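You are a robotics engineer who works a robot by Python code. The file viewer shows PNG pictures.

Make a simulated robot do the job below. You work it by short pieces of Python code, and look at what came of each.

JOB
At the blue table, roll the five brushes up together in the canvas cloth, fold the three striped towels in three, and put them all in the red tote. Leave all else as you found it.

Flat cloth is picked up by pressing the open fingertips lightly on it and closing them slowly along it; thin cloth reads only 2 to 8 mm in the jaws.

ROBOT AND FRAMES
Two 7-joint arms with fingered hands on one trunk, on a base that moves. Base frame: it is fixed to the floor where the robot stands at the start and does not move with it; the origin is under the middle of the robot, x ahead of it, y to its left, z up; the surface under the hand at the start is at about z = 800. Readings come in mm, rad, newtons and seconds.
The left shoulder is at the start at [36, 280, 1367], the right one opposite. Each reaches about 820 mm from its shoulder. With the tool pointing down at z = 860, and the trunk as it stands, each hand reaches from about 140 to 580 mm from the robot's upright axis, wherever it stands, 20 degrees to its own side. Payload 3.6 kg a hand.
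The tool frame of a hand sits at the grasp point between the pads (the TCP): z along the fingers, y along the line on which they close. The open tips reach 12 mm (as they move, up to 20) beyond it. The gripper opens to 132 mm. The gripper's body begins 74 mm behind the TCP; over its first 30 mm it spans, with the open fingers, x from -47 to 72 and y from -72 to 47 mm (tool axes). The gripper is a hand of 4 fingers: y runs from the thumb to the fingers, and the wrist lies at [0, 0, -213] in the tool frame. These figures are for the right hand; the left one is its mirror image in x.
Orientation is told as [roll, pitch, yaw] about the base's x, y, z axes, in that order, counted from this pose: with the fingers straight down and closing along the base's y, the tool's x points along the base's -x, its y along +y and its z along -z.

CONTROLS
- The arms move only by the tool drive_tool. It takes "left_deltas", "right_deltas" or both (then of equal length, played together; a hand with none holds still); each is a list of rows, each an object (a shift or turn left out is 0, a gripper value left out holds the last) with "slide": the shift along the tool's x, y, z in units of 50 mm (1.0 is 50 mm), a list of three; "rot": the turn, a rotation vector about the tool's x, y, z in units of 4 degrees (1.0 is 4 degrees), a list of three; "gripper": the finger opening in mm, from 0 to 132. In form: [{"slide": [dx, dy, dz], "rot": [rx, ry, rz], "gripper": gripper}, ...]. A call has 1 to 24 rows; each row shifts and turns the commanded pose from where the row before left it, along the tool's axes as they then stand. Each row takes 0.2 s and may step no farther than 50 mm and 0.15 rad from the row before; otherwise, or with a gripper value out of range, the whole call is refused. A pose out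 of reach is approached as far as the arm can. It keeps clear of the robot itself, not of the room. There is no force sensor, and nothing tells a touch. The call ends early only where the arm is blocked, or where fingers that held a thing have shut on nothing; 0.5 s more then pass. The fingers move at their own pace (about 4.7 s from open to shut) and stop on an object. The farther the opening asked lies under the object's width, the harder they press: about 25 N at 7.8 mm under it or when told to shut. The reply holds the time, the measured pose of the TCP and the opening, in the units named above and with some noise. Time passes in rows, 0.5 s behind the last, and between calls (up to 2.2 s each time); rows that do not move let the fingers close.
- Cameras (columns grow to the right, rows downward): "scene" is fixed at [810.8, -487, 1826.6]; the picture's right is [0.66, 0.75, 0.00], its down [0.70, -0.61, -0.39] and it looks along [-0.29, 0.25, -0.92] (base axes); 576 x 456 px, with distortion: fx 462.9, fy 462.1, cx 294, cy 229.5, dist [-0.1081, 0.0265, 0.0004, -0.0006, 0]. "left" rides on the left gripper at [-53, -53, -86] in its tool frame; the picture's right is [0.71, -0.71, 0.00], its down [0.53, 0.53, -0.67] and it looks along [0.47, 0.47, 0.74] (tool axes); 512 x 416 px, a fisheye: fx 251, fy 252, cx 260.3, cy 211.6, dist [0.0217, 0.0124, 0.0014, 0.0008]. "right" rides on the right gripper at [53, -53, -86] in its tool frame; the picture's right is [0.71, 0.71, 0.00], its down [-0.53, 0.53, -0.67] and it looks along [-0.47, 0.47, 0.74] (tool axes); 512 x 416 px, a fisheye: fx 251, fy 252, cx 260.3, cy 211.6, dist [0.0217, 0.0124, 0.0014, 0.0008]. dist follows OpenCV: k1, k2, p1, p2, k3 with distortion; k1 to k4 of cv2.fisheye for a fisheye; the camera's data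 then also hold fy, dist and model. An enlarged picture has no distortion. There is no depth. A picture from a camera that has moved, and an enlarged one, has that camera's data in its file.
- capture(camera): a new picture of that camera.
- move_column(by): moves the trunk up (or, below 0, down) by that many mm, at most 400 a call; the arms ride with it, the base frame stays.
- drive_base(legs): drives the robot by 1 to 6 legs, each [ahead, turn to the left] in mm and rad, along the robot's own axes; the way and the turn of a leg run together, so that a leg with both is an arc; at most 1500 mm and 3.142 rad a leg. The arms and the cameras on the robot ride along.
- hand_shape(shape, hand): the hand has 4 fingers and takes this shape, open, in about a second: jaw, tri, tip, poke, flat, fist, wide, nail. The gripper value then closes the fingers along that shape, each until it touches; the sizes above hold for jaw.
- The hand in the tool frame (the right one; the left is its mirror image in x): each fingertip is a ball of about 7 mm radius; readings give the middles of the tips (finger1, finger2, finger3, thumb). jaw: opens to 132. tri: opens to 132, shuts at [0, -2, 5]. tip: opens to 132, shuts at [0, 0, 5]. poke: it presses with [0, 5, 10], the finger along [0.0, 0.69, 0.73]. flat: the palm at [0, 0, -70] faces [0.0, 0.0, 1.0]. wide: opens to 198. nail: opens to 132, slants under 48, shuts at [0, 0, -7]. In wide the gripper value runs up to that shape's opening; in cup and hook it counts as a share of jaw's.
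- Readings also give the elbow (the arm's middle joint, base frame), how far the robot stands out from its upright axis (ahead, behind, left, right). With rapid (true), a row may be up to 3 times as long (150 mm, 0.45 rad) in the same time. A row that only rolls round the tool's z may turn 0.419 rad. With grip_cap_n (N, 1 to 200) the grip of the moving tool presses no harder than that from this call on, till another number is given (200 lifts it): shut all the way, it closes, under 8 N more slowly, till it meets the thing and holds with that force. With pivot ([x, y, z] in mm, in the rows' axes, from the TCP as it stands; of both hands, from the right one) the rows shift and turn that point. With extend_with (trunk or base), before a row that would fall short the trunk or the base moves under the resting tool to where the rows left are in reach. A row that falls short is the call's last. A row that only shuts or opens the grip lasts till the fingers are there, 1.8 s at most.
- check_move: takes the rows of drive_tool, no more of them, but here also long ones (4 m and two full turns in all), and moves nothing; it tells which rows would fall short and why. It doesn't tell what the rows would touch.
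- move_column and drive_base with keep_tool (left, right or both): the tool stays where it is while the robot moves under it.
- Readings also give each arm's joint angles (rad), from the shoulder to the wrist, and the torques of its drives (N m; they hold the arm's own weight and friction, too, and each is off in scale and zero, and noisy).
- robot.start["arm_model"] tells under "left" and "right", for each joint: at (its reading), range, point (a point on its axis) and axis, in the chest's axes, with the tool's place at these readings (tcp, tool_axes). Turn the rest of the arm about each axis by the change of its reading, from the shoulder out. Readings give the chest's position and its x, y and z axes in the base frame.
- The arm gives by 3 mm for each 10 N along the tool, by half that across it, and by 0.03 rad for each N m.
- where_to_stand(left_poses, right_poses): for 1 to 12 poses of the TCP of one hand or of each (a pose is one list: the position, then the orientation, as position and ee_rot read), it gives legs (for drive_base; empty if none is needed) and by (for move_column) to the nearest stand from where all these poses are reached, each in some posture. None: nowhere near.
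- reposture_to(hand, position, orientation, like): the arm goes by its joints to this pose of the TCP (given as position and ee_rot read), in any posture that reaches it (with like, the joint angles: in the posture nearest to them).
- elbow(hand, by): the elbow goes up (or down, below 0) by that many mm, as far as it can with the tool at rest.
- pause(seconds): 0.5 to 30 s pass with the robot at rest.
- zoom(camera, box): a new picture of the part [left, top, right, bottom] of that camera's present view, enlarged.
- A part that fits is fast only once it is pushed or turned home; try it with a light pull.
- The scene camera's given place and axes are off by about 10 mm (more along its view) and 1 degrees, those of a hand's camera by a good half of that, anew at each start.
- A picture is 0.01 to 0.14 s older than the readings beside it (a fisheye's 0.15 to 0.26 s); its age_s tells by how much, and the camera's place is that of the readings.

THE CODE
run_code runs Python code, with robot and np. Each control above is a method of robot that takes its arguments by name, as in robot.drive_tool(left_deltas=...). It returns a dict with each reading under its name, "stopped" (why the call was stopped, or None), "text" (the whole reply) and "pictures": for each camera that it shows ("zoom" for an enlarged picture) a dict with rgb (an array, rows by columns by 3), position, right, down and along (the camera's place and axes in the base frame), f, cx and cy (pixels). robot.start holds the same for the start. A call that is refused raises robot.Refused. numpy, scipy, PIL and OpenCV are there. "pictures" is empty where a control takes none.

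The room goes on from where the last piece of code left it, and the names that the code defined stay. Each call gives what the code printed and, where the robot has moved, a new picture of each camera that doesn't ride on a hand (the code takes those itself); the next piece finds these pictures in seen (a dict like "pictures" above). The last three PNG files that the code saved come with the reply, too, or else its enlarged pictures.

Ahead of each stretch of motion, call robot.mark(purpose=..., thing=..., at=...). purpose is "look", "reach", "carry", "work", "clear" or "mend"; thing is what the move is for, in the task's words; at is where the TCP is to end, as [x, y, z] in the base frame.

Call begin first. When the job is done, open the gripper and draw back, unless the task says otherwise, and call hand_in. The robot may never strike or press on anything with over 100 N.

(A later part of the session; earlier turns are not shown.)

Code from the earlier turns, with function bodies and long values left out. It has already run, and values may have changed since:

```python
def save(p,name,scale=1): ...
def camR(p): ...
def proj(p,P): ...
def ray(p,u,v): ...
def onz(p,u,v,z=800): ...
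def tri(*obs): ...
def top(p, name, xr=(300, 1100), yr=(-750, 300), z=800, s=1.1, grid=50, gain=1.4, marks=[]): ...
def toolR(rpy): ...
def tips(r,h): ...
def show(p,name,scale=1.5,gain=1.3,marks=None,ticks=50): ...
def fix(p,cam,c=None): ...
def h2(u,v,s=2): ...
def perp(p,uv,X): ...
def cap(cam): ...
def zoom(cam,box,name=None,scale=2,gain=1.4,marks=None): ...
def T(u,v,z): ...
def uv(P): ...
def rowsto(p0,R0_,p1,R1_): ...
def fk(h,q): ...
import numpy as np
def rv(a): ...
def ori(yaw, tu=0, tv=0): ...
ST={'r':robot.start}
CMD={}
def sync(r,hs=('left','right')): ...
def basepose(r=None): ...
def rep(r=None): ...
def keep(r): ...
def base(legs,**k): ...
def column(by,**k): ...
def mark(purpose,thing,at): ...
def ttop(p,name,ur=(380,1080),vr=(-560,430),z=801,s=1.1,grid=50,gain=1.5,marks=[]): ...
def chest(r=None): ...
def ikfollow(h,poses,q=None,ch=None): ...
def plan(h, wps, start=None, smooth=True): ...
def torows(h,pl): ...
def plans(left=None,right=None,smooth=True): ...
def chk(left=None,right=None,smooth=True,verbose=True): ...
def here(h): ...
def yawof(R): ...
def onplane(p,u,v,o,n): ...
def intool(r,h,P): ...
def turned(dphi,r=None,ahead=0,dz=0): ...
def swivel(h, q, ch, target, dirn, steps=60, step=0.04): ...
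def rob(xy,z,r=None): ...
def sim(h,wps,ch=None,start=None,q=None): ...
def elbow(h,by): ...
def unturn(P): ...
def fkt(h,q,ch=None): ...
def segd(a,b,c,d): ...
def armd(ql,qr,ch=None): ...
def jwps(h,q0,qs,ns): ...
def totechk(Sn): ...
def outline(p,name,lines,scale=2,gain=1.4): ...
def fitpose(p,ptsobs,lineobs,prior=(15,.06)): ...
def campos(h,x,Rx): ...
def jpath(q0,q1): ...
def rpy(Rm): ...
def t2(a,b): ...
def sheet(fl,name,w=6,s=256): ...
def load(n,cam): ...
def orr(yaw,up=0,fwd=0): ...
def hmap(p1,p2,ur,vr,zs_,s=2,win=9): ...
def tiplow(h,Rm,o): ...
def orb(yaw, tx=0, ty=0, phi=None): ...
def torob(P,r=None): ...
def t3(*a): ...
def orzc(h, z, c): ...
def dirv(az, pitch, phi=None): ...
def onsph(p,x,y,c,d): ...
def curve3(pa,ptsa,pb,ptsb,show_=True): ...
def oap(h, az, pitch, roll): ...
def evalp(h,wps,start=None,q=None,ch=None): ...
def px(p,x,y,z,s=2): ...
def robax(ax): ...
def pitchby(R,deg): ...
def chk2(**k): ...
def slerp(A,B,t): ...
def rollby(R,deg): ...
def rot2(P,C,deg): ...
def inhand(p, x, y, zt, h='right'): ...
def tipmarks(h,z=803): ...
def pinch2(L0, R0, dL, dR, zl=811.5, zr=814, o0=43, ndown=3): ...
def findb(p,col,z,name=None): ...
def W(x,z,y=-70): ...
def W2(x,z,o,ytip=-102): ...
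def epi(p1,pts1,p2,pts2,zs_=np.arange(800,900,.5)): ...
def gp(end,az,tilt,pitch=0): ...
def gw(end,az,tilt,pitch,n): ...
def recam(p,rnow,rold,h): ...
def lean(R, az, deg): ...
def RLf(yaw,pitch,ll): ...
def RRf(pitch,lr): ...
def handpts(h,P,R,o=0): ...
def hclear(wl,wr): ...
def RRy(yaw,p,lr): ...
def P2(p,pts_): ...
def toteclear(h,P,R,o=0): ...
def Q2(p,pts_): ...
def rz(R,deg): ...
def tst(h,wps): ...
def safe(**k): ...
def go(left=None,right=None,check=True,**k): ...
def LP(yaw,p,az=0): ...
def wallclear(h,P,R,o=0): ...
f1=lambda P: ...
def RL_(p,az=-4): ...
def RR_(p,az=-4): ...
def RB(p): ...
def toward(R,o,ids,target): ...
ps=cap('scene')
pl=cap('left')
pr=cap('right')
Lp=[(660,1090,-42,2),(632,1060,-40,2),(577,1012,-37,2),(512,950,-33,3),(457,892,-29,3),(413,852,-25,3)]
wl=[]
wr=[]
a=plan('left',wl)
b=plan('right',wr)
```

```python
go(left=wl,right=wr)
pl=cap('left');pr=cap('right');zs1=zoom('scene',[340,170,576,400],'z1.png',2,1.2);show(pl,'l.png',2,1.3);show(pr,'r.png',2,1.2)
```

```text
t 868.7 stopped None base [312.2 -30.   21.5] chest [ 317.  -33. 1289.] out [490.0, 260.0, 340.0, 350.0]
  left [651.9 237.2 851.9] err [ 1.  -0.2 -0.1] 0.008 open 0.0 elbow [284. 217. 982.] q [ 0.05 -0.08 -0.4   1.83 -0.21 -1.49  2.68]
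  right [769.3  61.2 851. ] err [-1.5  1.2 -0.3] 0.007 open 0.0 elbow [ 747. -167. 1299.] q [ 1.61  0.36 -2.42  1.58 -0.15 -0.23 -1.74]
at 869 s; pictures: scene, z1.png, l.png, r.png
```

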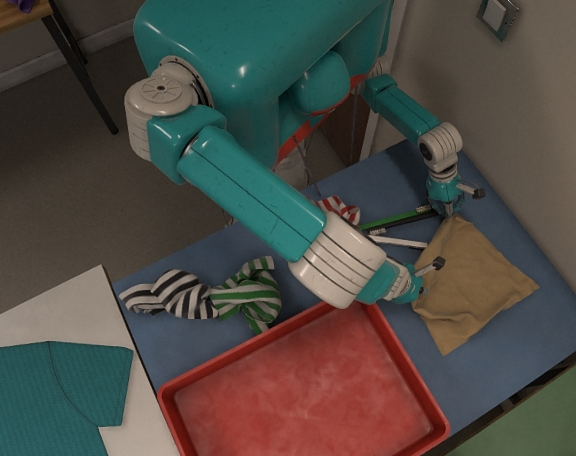

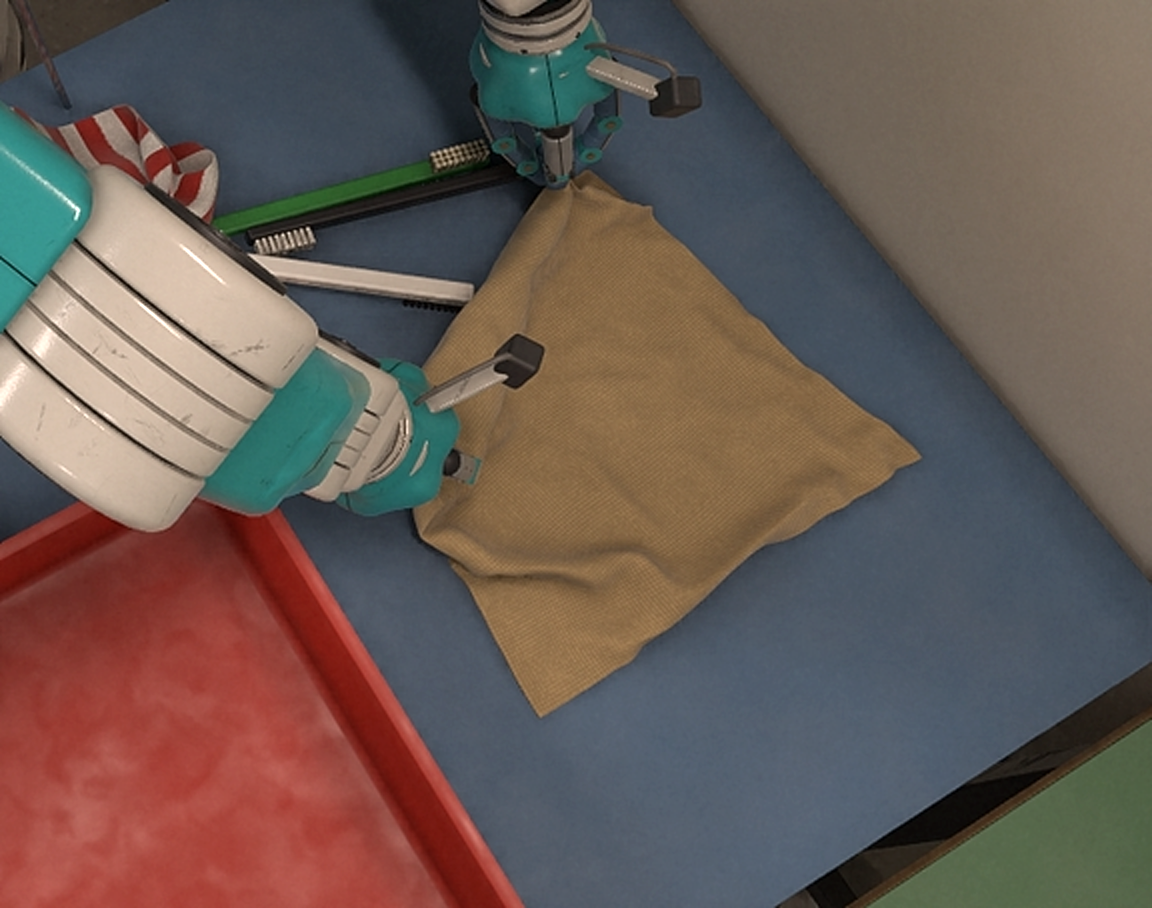

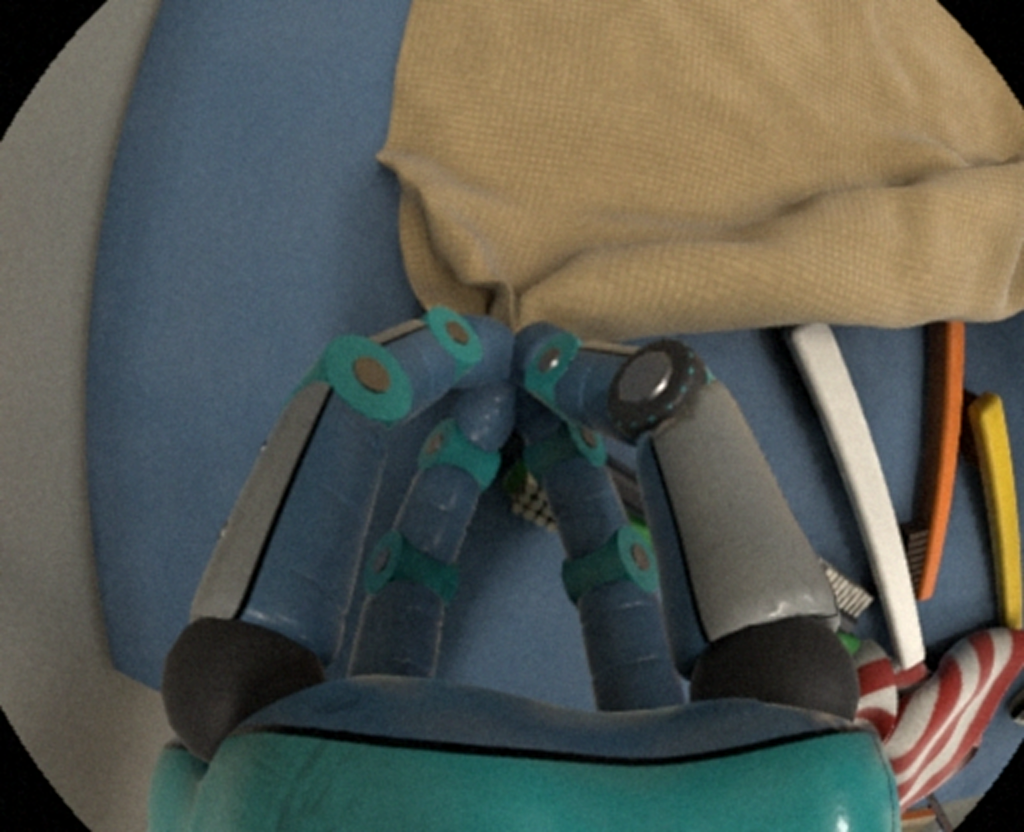

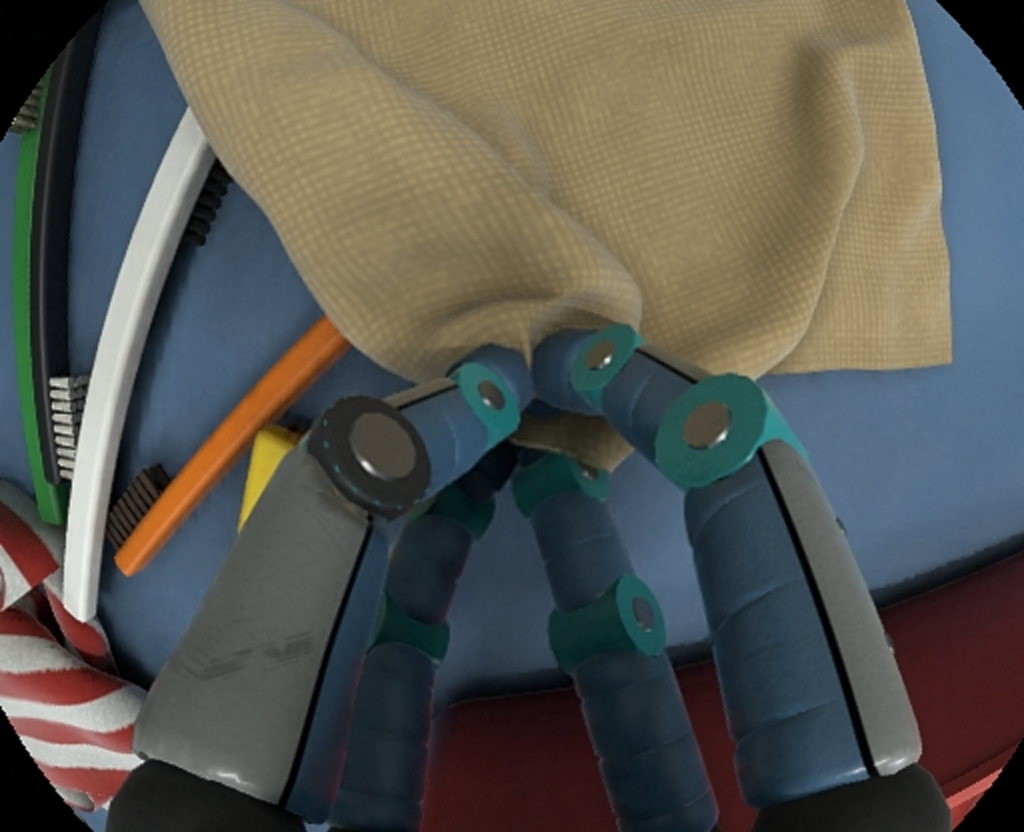

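```python
print('far',P2(zs1,[(540,716,804),(640,650,804),(755,555,804),(850,500,804),(920,458,804)]))
print('right side',P2(zs1,[(455,568,804),(415,520,830)]),'left side',P2(zs1,[(650,210,812),(760,320,804)]))
print('near edge');_=epi(pl,[(620,340),(700,330),(800,323),(900,326),(1000,322)],pr,[(140,0),(190,105),(230,175),(275,235),(330,318),(400,375)],np.arange(800,880,.25))
zr=zoom('right',[130,120,350,300],'z3.png',2,1.5)
```

```text
far [(601, -154), (626, -84), (650, 9), (677, 75), (697, 126)]
right side [(516, -113), (480, -113)] left side [(483, 160), (576, 143)]
near edge
[418.  92. 802.] 0.2
[422.  69. 814.] 0.1
[425.  41. 823.] 0.4
[423. -18. 802.] 0.2
[429. -41. 832.] 15.5
at 869 s; pictures: z3.png
```

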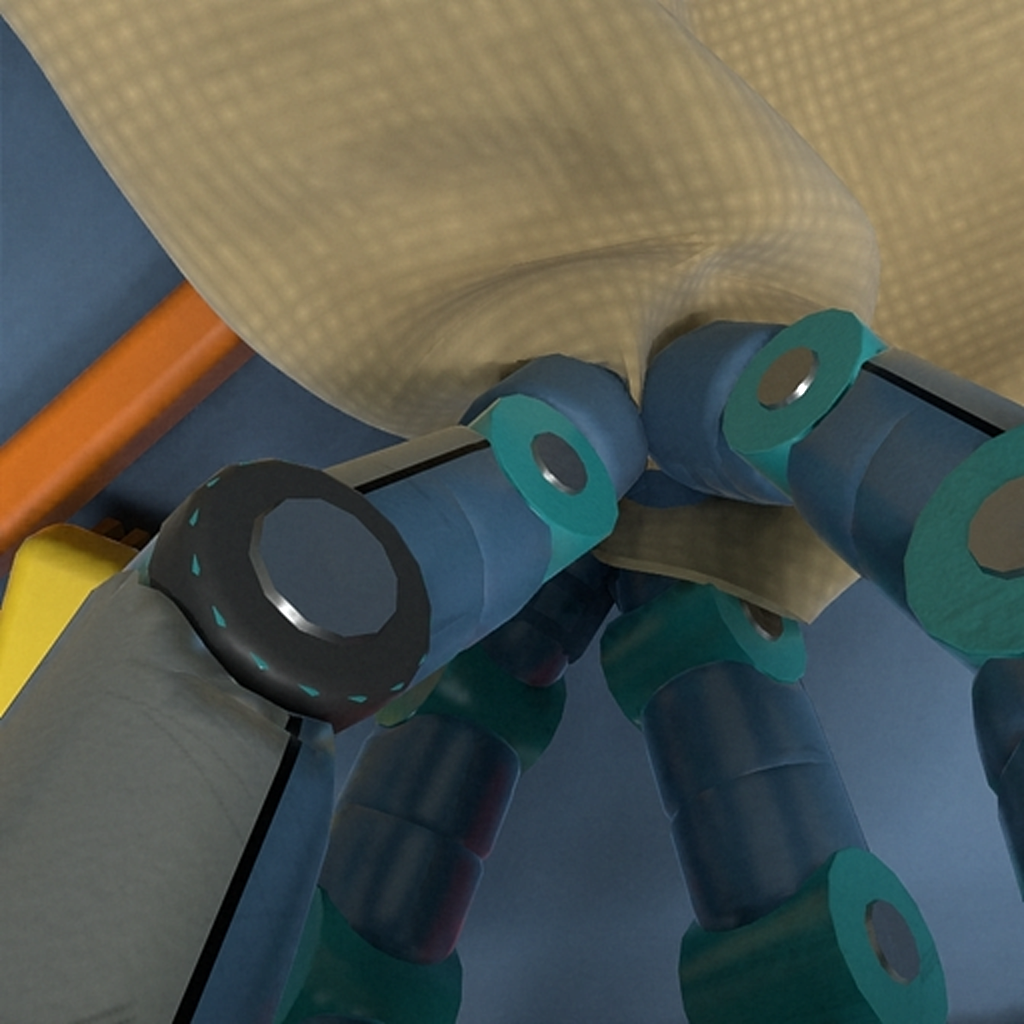

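```python
mark('mend','near corner of the canvas cloth',rob((435,-86),925))
wl=[(rob((408,122),875),RL_(-25,-3),5)]
wr=[(rob((438,-86),925),LP(112,-42,62),5)]
tst('right',wr);print(toteclear('right',wr[0][0],wr[0][1]),hclear(wl,wr))
go(left=wl,right=wr)
pl=cap('left');pr=cap('right');zs1=zoom('scene',[340,170,576,400],'z1.png',2,1.2);show(pl,'l.png',2,1.3);show(pr,'r.png',2,1.2)
```

```text
right q [ 1.53  0.71 -2.18  1.86 -0.2  -0.29 -1.65] elbow vmax -188 zmin 1302 rob [ 336. -389. 1309.] err 0.0 ['every row is in reach']
32 [131]
t 870.3 stopped None base [312.2 -30.   21.5] chest [ 317.  -33. 1289.] out [470.0, 260.0, 340.0, 460.0]
  left [647.6 232.6 873.5] err [ 0.2 -0.2 -1.5] 0.008 open 0.0 elbow [286. 215. 983.] q [ 0.05 -0.09 -0.41  1.9  -0.22 -1.57  2.68]
  right [750.   51.6 924.9] err [-1.3  1.4 -0.1] 0.005 open 0.0 elbow [ 767. -273. 1307.] q [ 1.51  0.72 -2.15  1.87 -0.15 -0.29 -1.72]
at 871 s; pictures: scene, z1.png, l.png, r.png
```

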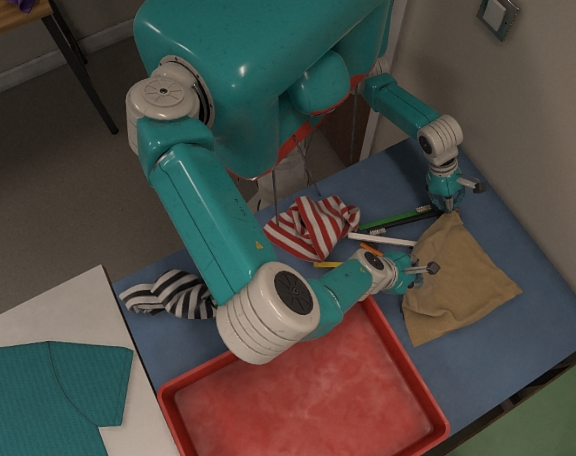

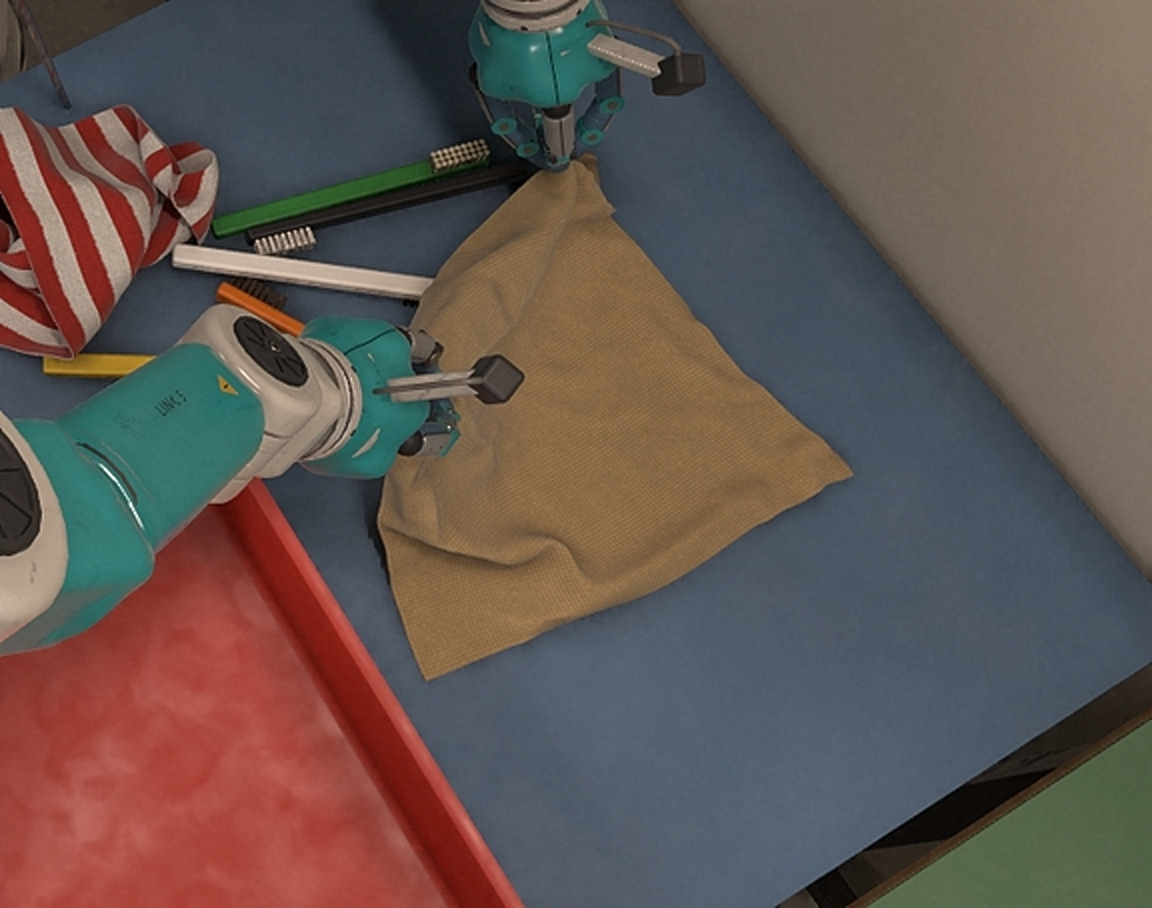

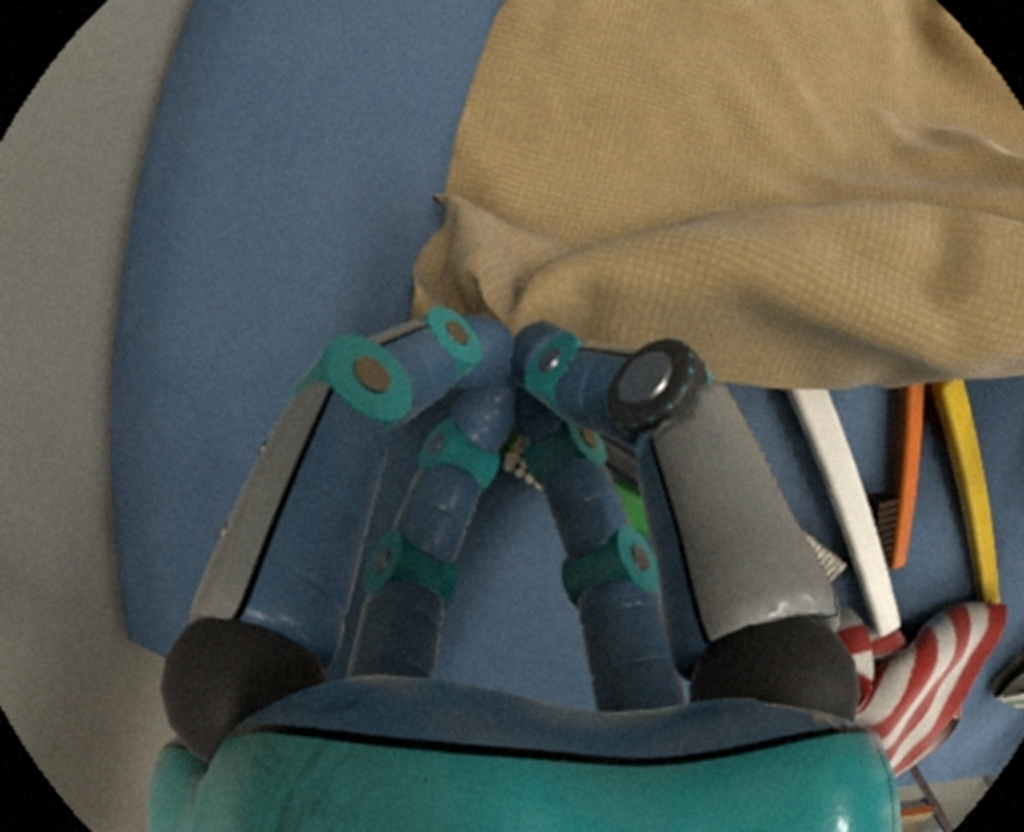

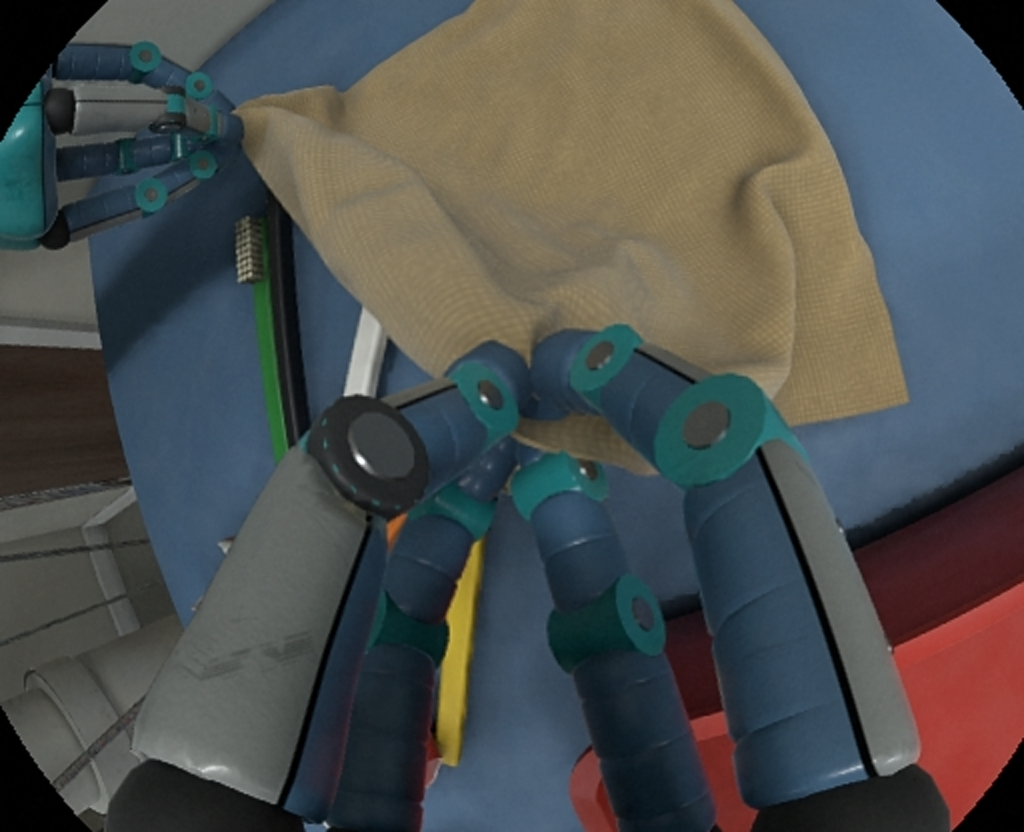

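```python
mark('mend','near corner of the canvas cloth',rob((410,-30),975))
RLc=LP(385,-65,-28)
wl=[(None,None,1,26),(rob((385,115),905),RL_(-35,-8),3,50),(rob((375,35),975),RLc,7)]
RRu=LP(130,-18,62)
wr=[(None,None,1),(rob((455,-86),950),slerp(CMD['right'][1],RRu,.3),3),(rob((500,-80),1015),RRu,7)]
tst('left',wl);tst('right',wr);print(hclear(wl[1:],wr[1:]))
go(left=wl,right=wr)
pl=cap('left');pr=cap('right');zs1=zoom('scene',[360,170,576,380],'z1.png',2,1.2);show(pl,'l.png',2,1.4);show(pr,'r.png',2,1.2)
```

```text
left q [-0.07  0.25 -0.81  2.19 -0.31 -0.9   2.46] elbow vmax 289 zmin 978 rob [ 22. 334. 983.] err 0.0 ['every row is in reach']
right q [ 2.11  0.32 -2.57  1.58  0.08  0.31 -1.61] elbow vmax -127 zmin 1306 rob [ 320. -230. 1448.] err 0.5 ['every row is in reach']
[128, 118]
t 874.5 stopped None base [312.2 -30.   21.5] chest [ 317.  -33. 1289.] out [540.0, 260.0, 400.0, 340.0]
  left [648.4 139.1 974.6] err [-0.1 -0.7 -0.4] 0.008 open 49.3 elbow [204. 275. 981.] q [-0.1   0.21 -0.78  2.19 -0.27 -0.89  2.37]
  right [ 806.5   80.5 1014.7] err [-0.3  2.  -0.3] 0.007 open 0.0 elbow [ 693. -126. 1449.] q [ 2.11  0.32 -2.56  1.58  0.06  0.32 -1.58]
at 875 s; pictures: scene, z1.png, l.png, r.png
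```

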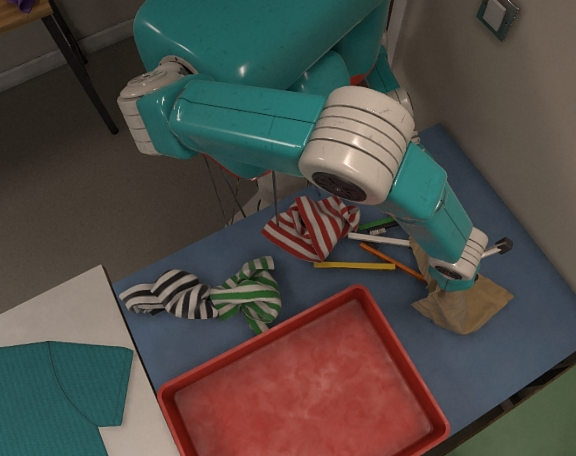

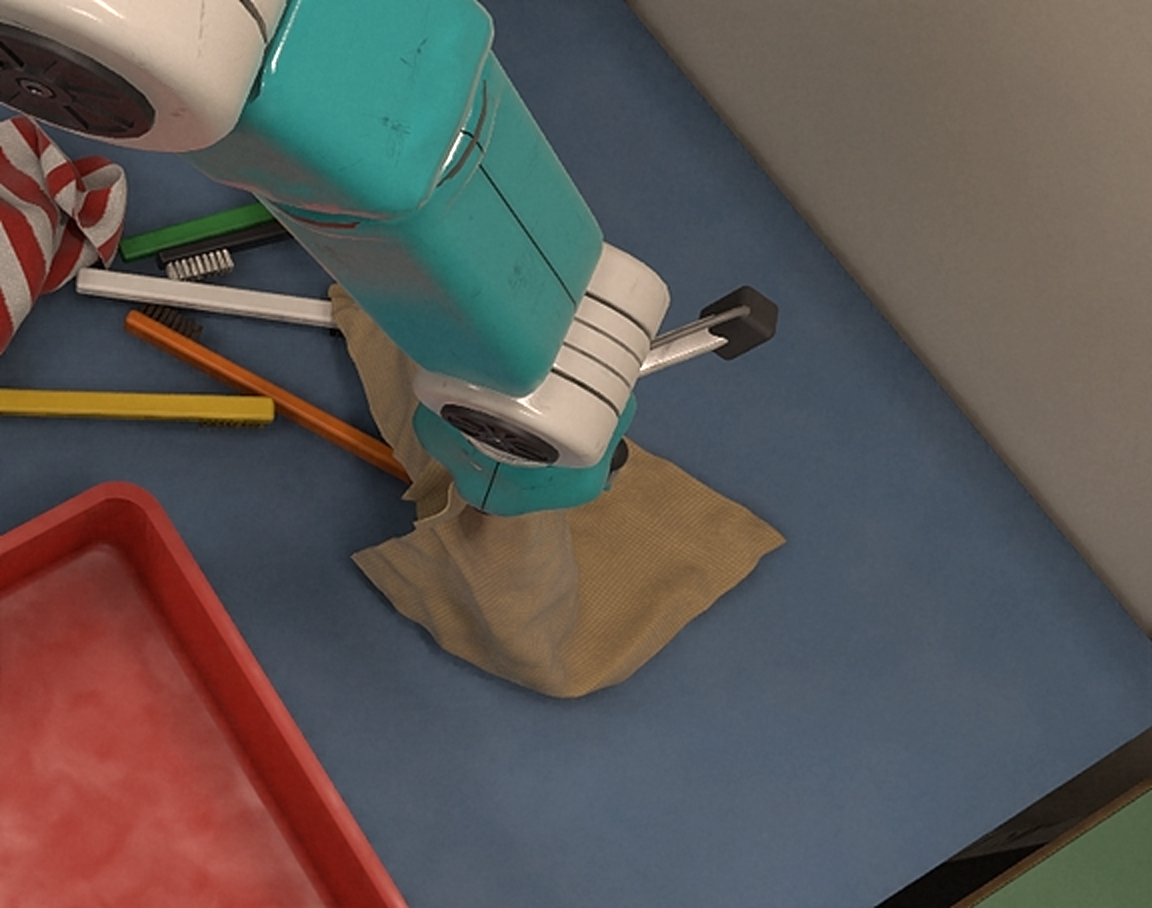

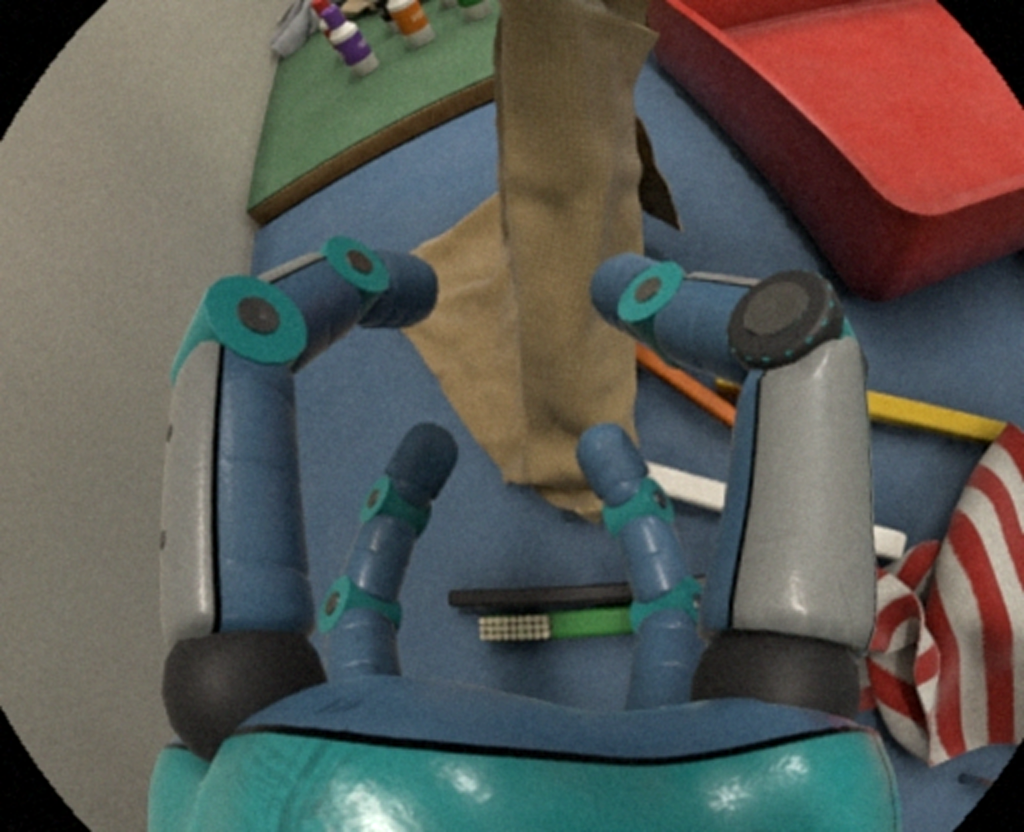

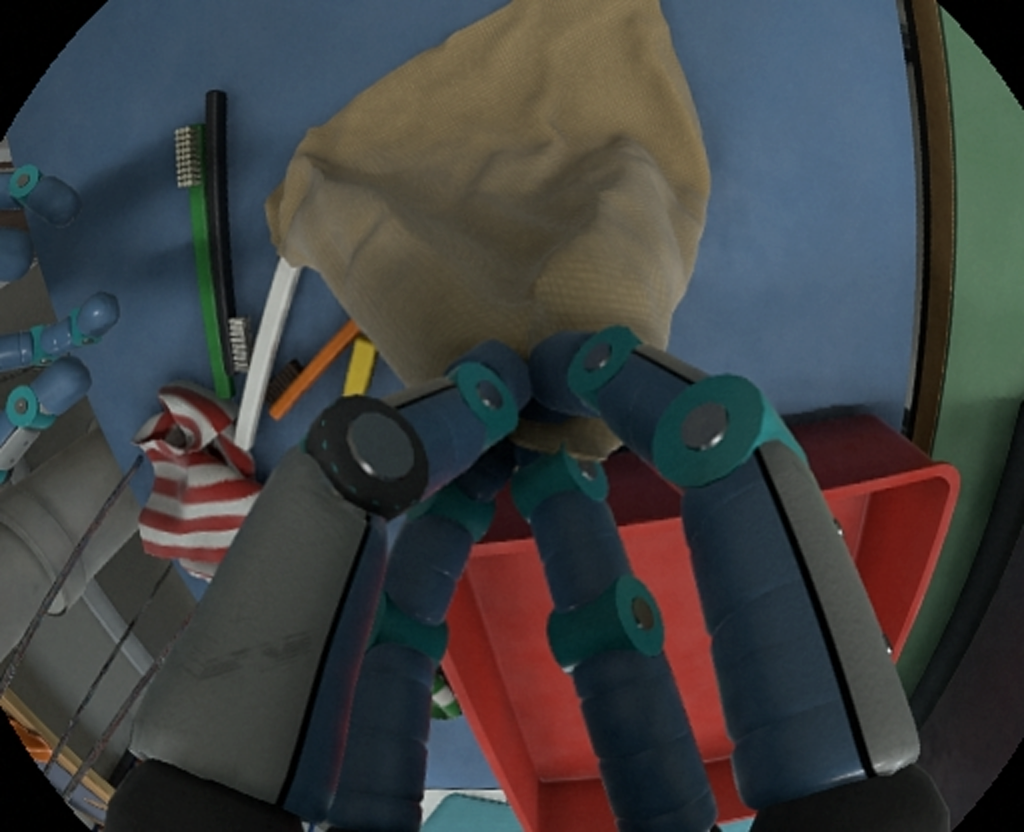

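```python
zl=zoom('left',[230,0,380,130],'z2.png',2,1.8);zs2=zoom('scene',[400,235,480,340],'z1.png',2,1.3)
Cc=t3((zs1,402,497),(pl,657,35));print(np.linalg.norm(Cc-np.mean(tips(ST['r'],'right'),0)))
print('A');t3((zs1,352,553),(pl,680,229))
print('B',P2(zs1,[(787,540,804)]),'D',P2(pl,[(600,520,810)]))
```

```text
uv [794.  40. 960.] rob [ 474. -111.  960.] [1.2, 1.2]
65.70628249123311
A
uv [793.  44. 837.] rob [ 474. -106.  837.] [3.9, 3.9]
B [(660, 68)] D [(383, 39)]
at 875 s; pictures: z2.png, z1.png
```

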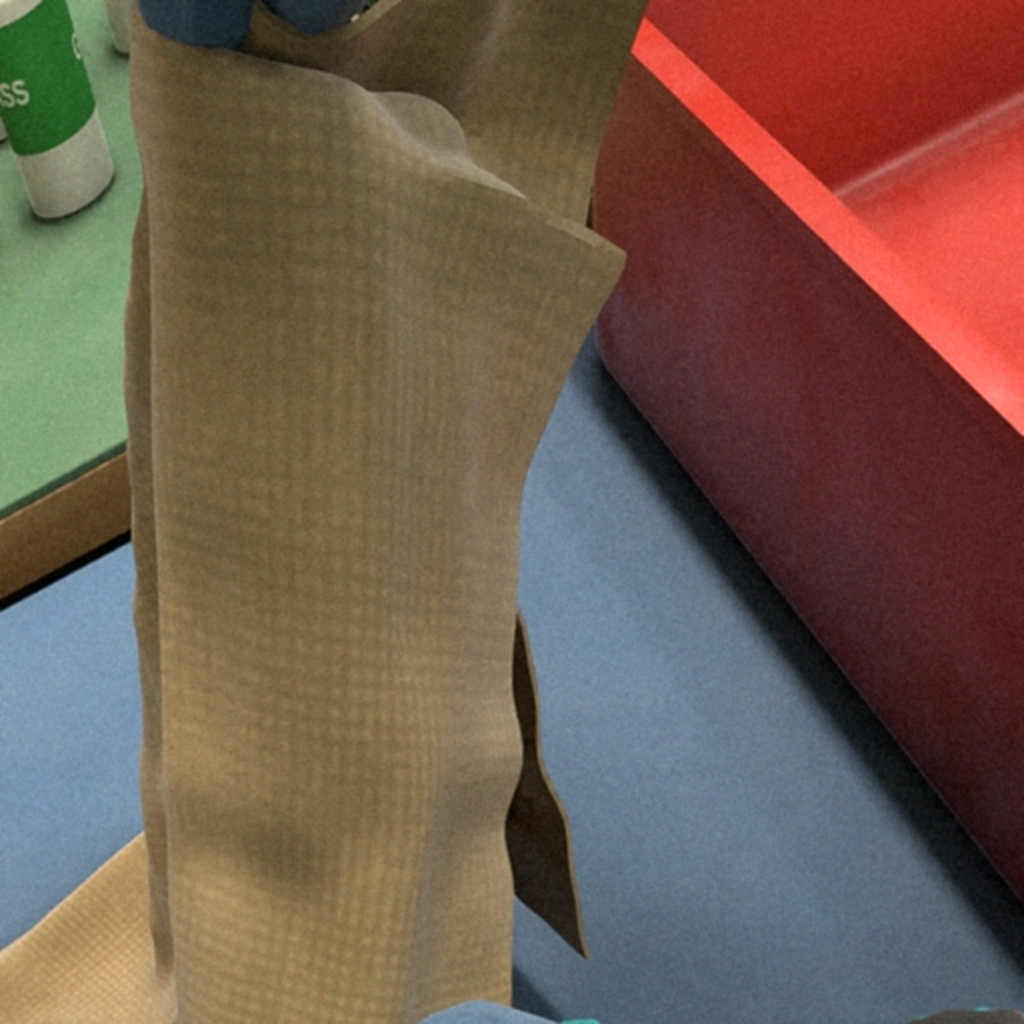

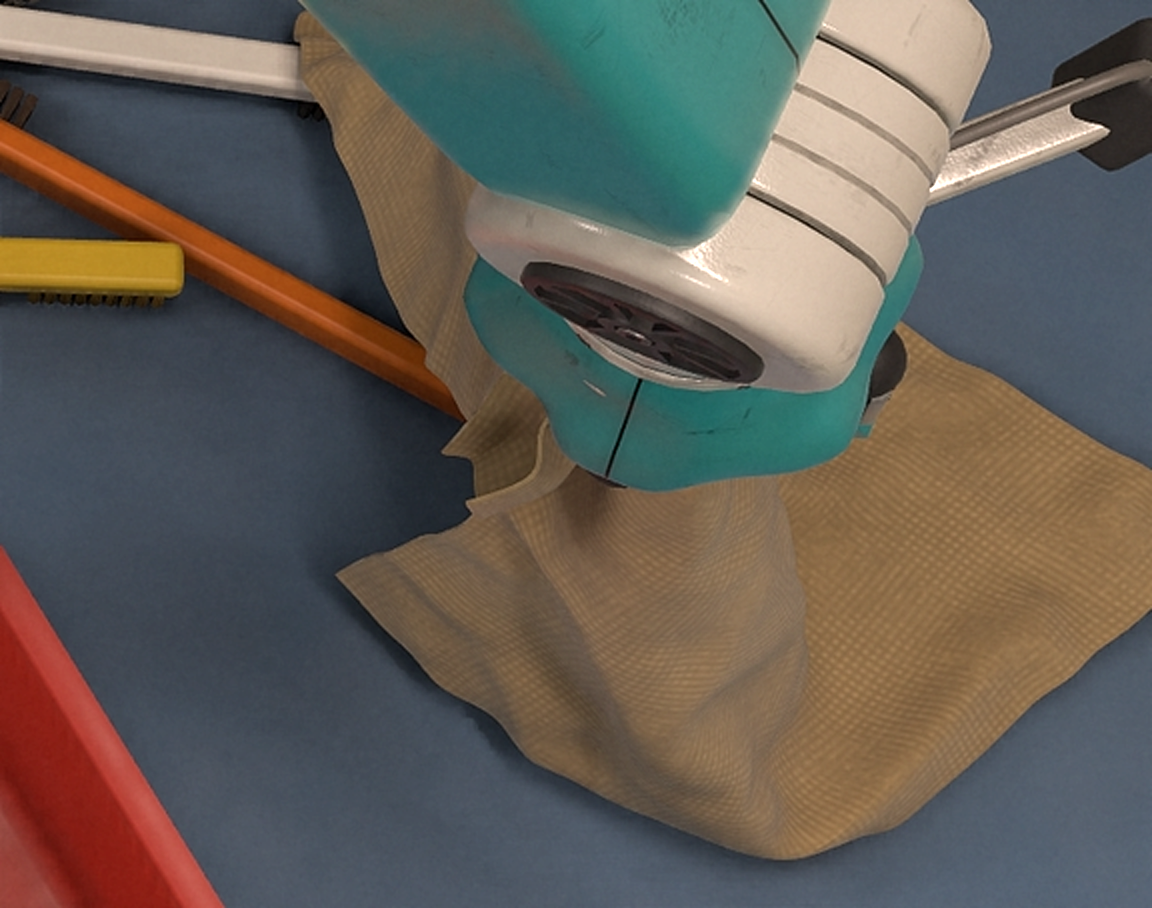

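```python
RRu2=LP(40,-18,62);RLc=LP(388,-72,-16)
wr=[(rob((508,-55),1040),RRu2,12)]
wl=[(rob((405,-5),985),RLc,12,52)]
tst('left',wl);tst('right',wr);print(hclear(wl,wr))
go(left=wl,right=wr)
pl=cap('left');pr=cap('right');zs1=zoom('scene',[400,210,520,340],'z1.png',2,1.3);show(pl,'l.png',2,1.4);show(pr,'r.png',2,1.2)
```

```text
left q [-0.2  -0.12 -0.77  1.97 -0.73 -0.72  2.56] elbow vmax 264 zmin 978 rob [-16. 219. 985.] err 0.0 ['every row is in reach']
right q [ 2.17  0.26 -2.57  1.52  0.14  0.38 -0.02] elbow vmax -110 zmin 1449 rob [ 310. -208. 1459.] err 4.7 ['every row is in reach']
[71]
t 878.2 stopped None base [312.2 -30.   21.5] chest [ 317.  -33. 1289.] out [580.0, 260.0, 340.0, 350.0]
  left [690.7 112.9 984.6] err [-0.3 -0.6 -0.4] 0.010 open 51.5 elbow [217. 172. 985.] q [-0.2  -0.11 -0.77  1.98 -0.71 -0.73  2.55]
  right [ 805.   106.2 1039.7] err [-0.2  1.6 -0.3] 0.007 open 0.0 elbow [ 675. -109. 1460.] q [ 2.17  0.26 -2.57  1.52  0.15  0.39 -0.02]
at 879 s; pictures: scene, z1.png, l.png, r.png
```

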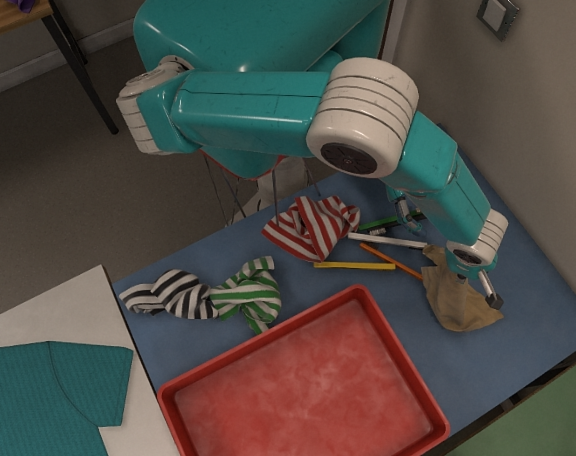

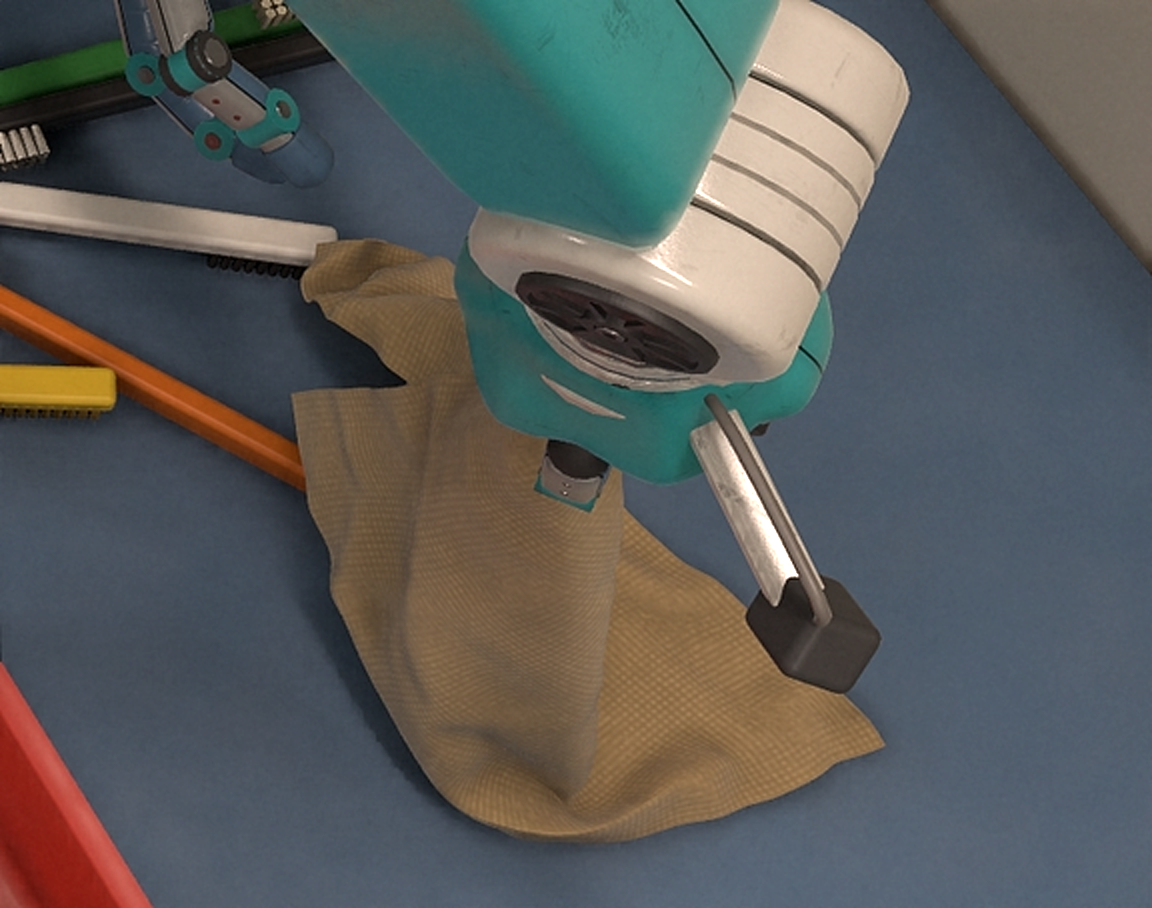

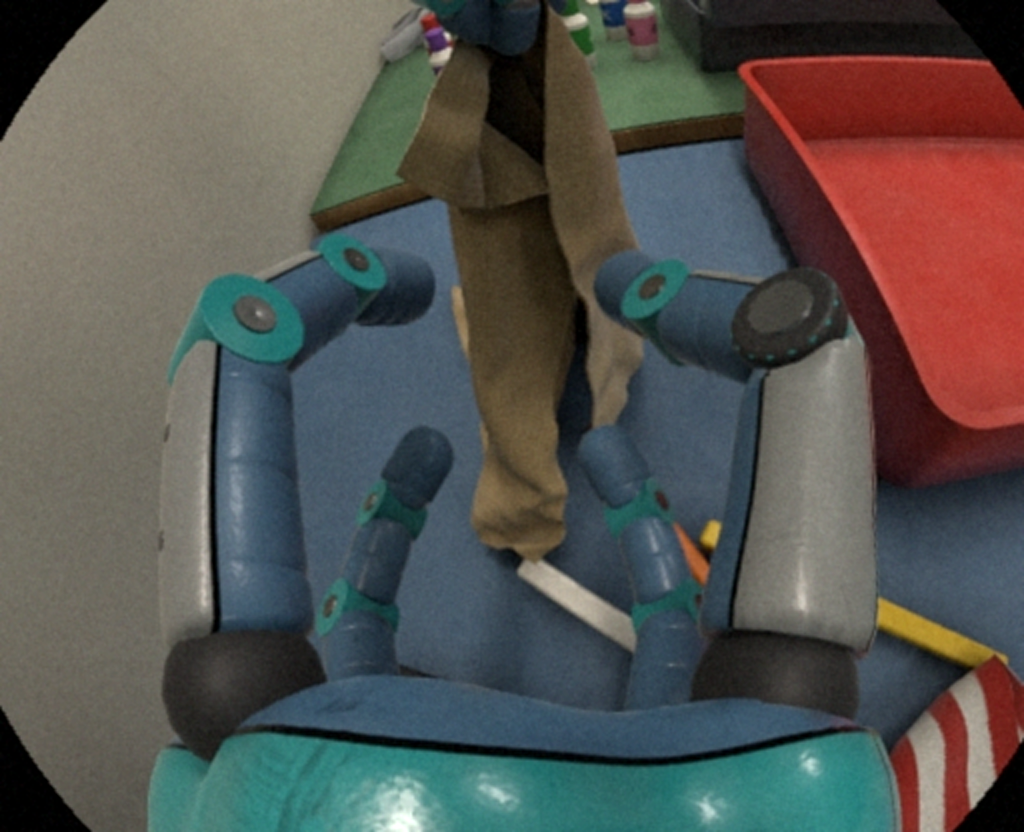

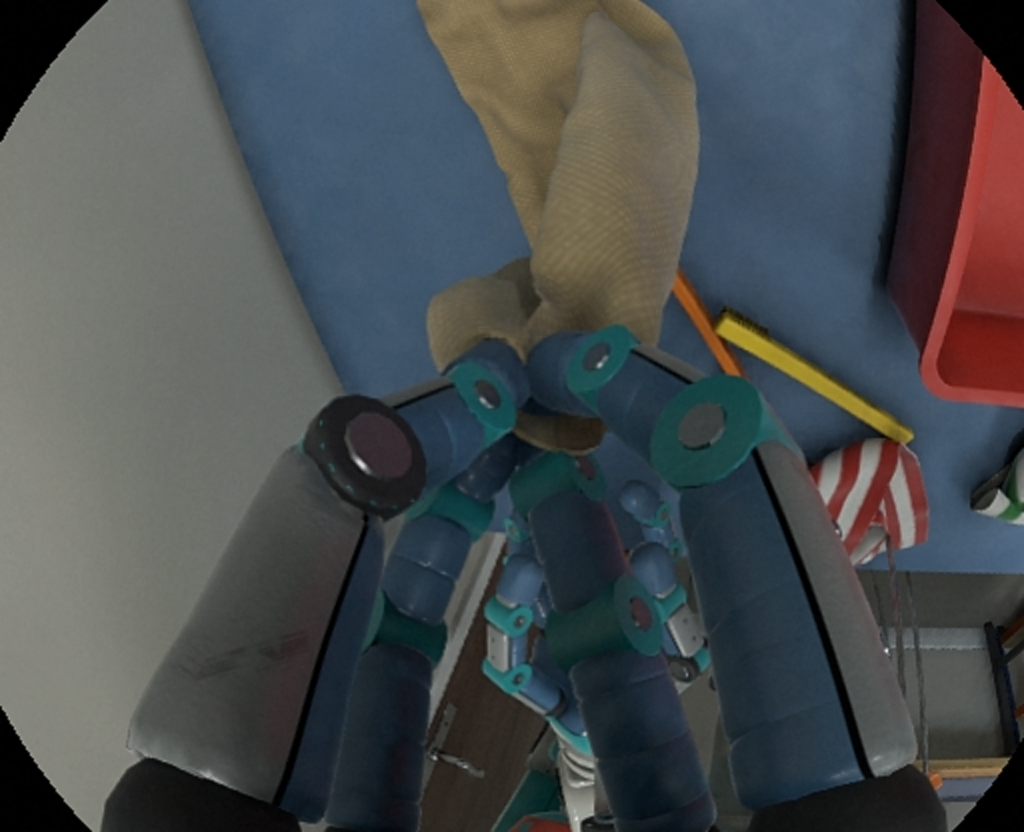

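```python
zl=zoom('left',[170,0,330,140],'z2.png',2,1.9)
c0=np.array(pl['position']);pin=np.mean(tips(ST['r'],'right'),0);print('cam',np.round(torob(c0)),'pinch',np.round(torob(pin)),np.round((proj(pl,pin)+.5)*2-.5))
for x,y in ((398,175),(480,207),(548,193),(450,65)):
    print((x,y),[(np.round(torob(c0+d*ray(pl,*h2(x,y)))).tolist(),round(np.linalg.norm(c0+d*ray(pl,*h2(x,y))-pin))) for d in (130,150,170,190)])
```

```text
cam [ 341.   -9. 1072.] pinch [ 510.  -52. 1033.] [487.   8.]
(398, 175) [([458.0, -4.0, 1016.0], 73), ([476.0, -4.0, 1007.0], 65), ([494.0, -3.0, 999.0], 62), ([512.0, -2.0, 990.0], 66)]
(480, 207) [([449.0, -19.0, 1002.0], 76), ([466.0, -20.0, 991.0], 69), ([483.0, -22.0, 980.0], 67), ([500.0, -24.0, 969.0], 70)]
(548, 193) [([445.0, -35.0, 1000.0], 75), ([461.0, -40.0, 988.0], 67), ([477.0, -44.0, 977.0], 65), ([493.0, -48.0, 966.0], 69)]
(450, 65) [([464.0, -27.0, 1034.0], 53), ([482.0, -30.0, 1028.0], 36), ([501.0, -33.0, 1022.0], 24), ([520.0, -36.0, 1016.0], 25)]
at 879 s; pictures: z2.png
```

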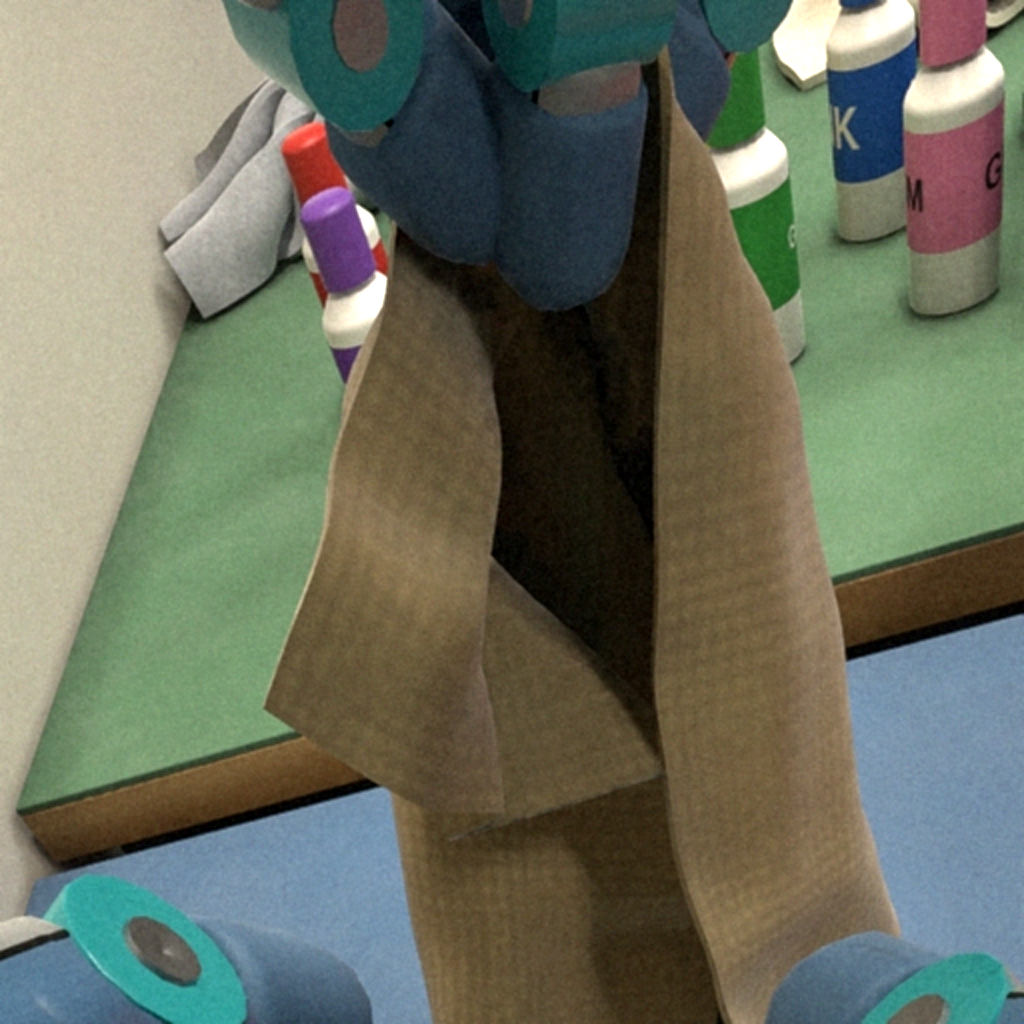

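```python
pl0=pl;zl0=zl
RLc=LP(380,-82,-16)
wl=[(rob((418,15),1003),RLc,4,40)]
tst('left',wl);print(hclear(wl,[(here('right'),CMD['right'][1])]))
go(left=wl)
pl=cap('left');show(pl,'l.png',2,1.5);zl=zoom('left',[190,30,350,180],'z2.png',2,1.9)
```

```text
left q [-0.19 -0.05 -0.73  1.96 -0.87 -0.54  2.6 ] elbow vmax 190 zmin 982 rob [-14. 242. 982.] err 0.0 ['every row is in reach']
[69]
t 879.8 stopped None base [312.2 -30.   21.5] chest [ 317.  -33. 1289.] out [580.0, 260.0, 340.0, 350.0]
  left [ 695.8  136.4 1002.7] err [ 0.1 -0.5 -0.3] 0.010 open 39.1 elbow [210. 191. 982.] q [-0.19 -0.05 -0.73  1.97 -0.84 -0.54  2.57]
  right [ 804.9  106.  1039.4] err [-0.2  1.4 -0.6] 0.003 open 0.0 elbow [ 675. -109. 1460.] q [ 2.17  0.26 -2.57  1.52  0.15  0.39 -0.02]
at 880 s; pictures: scene, l.png, z2.png
```

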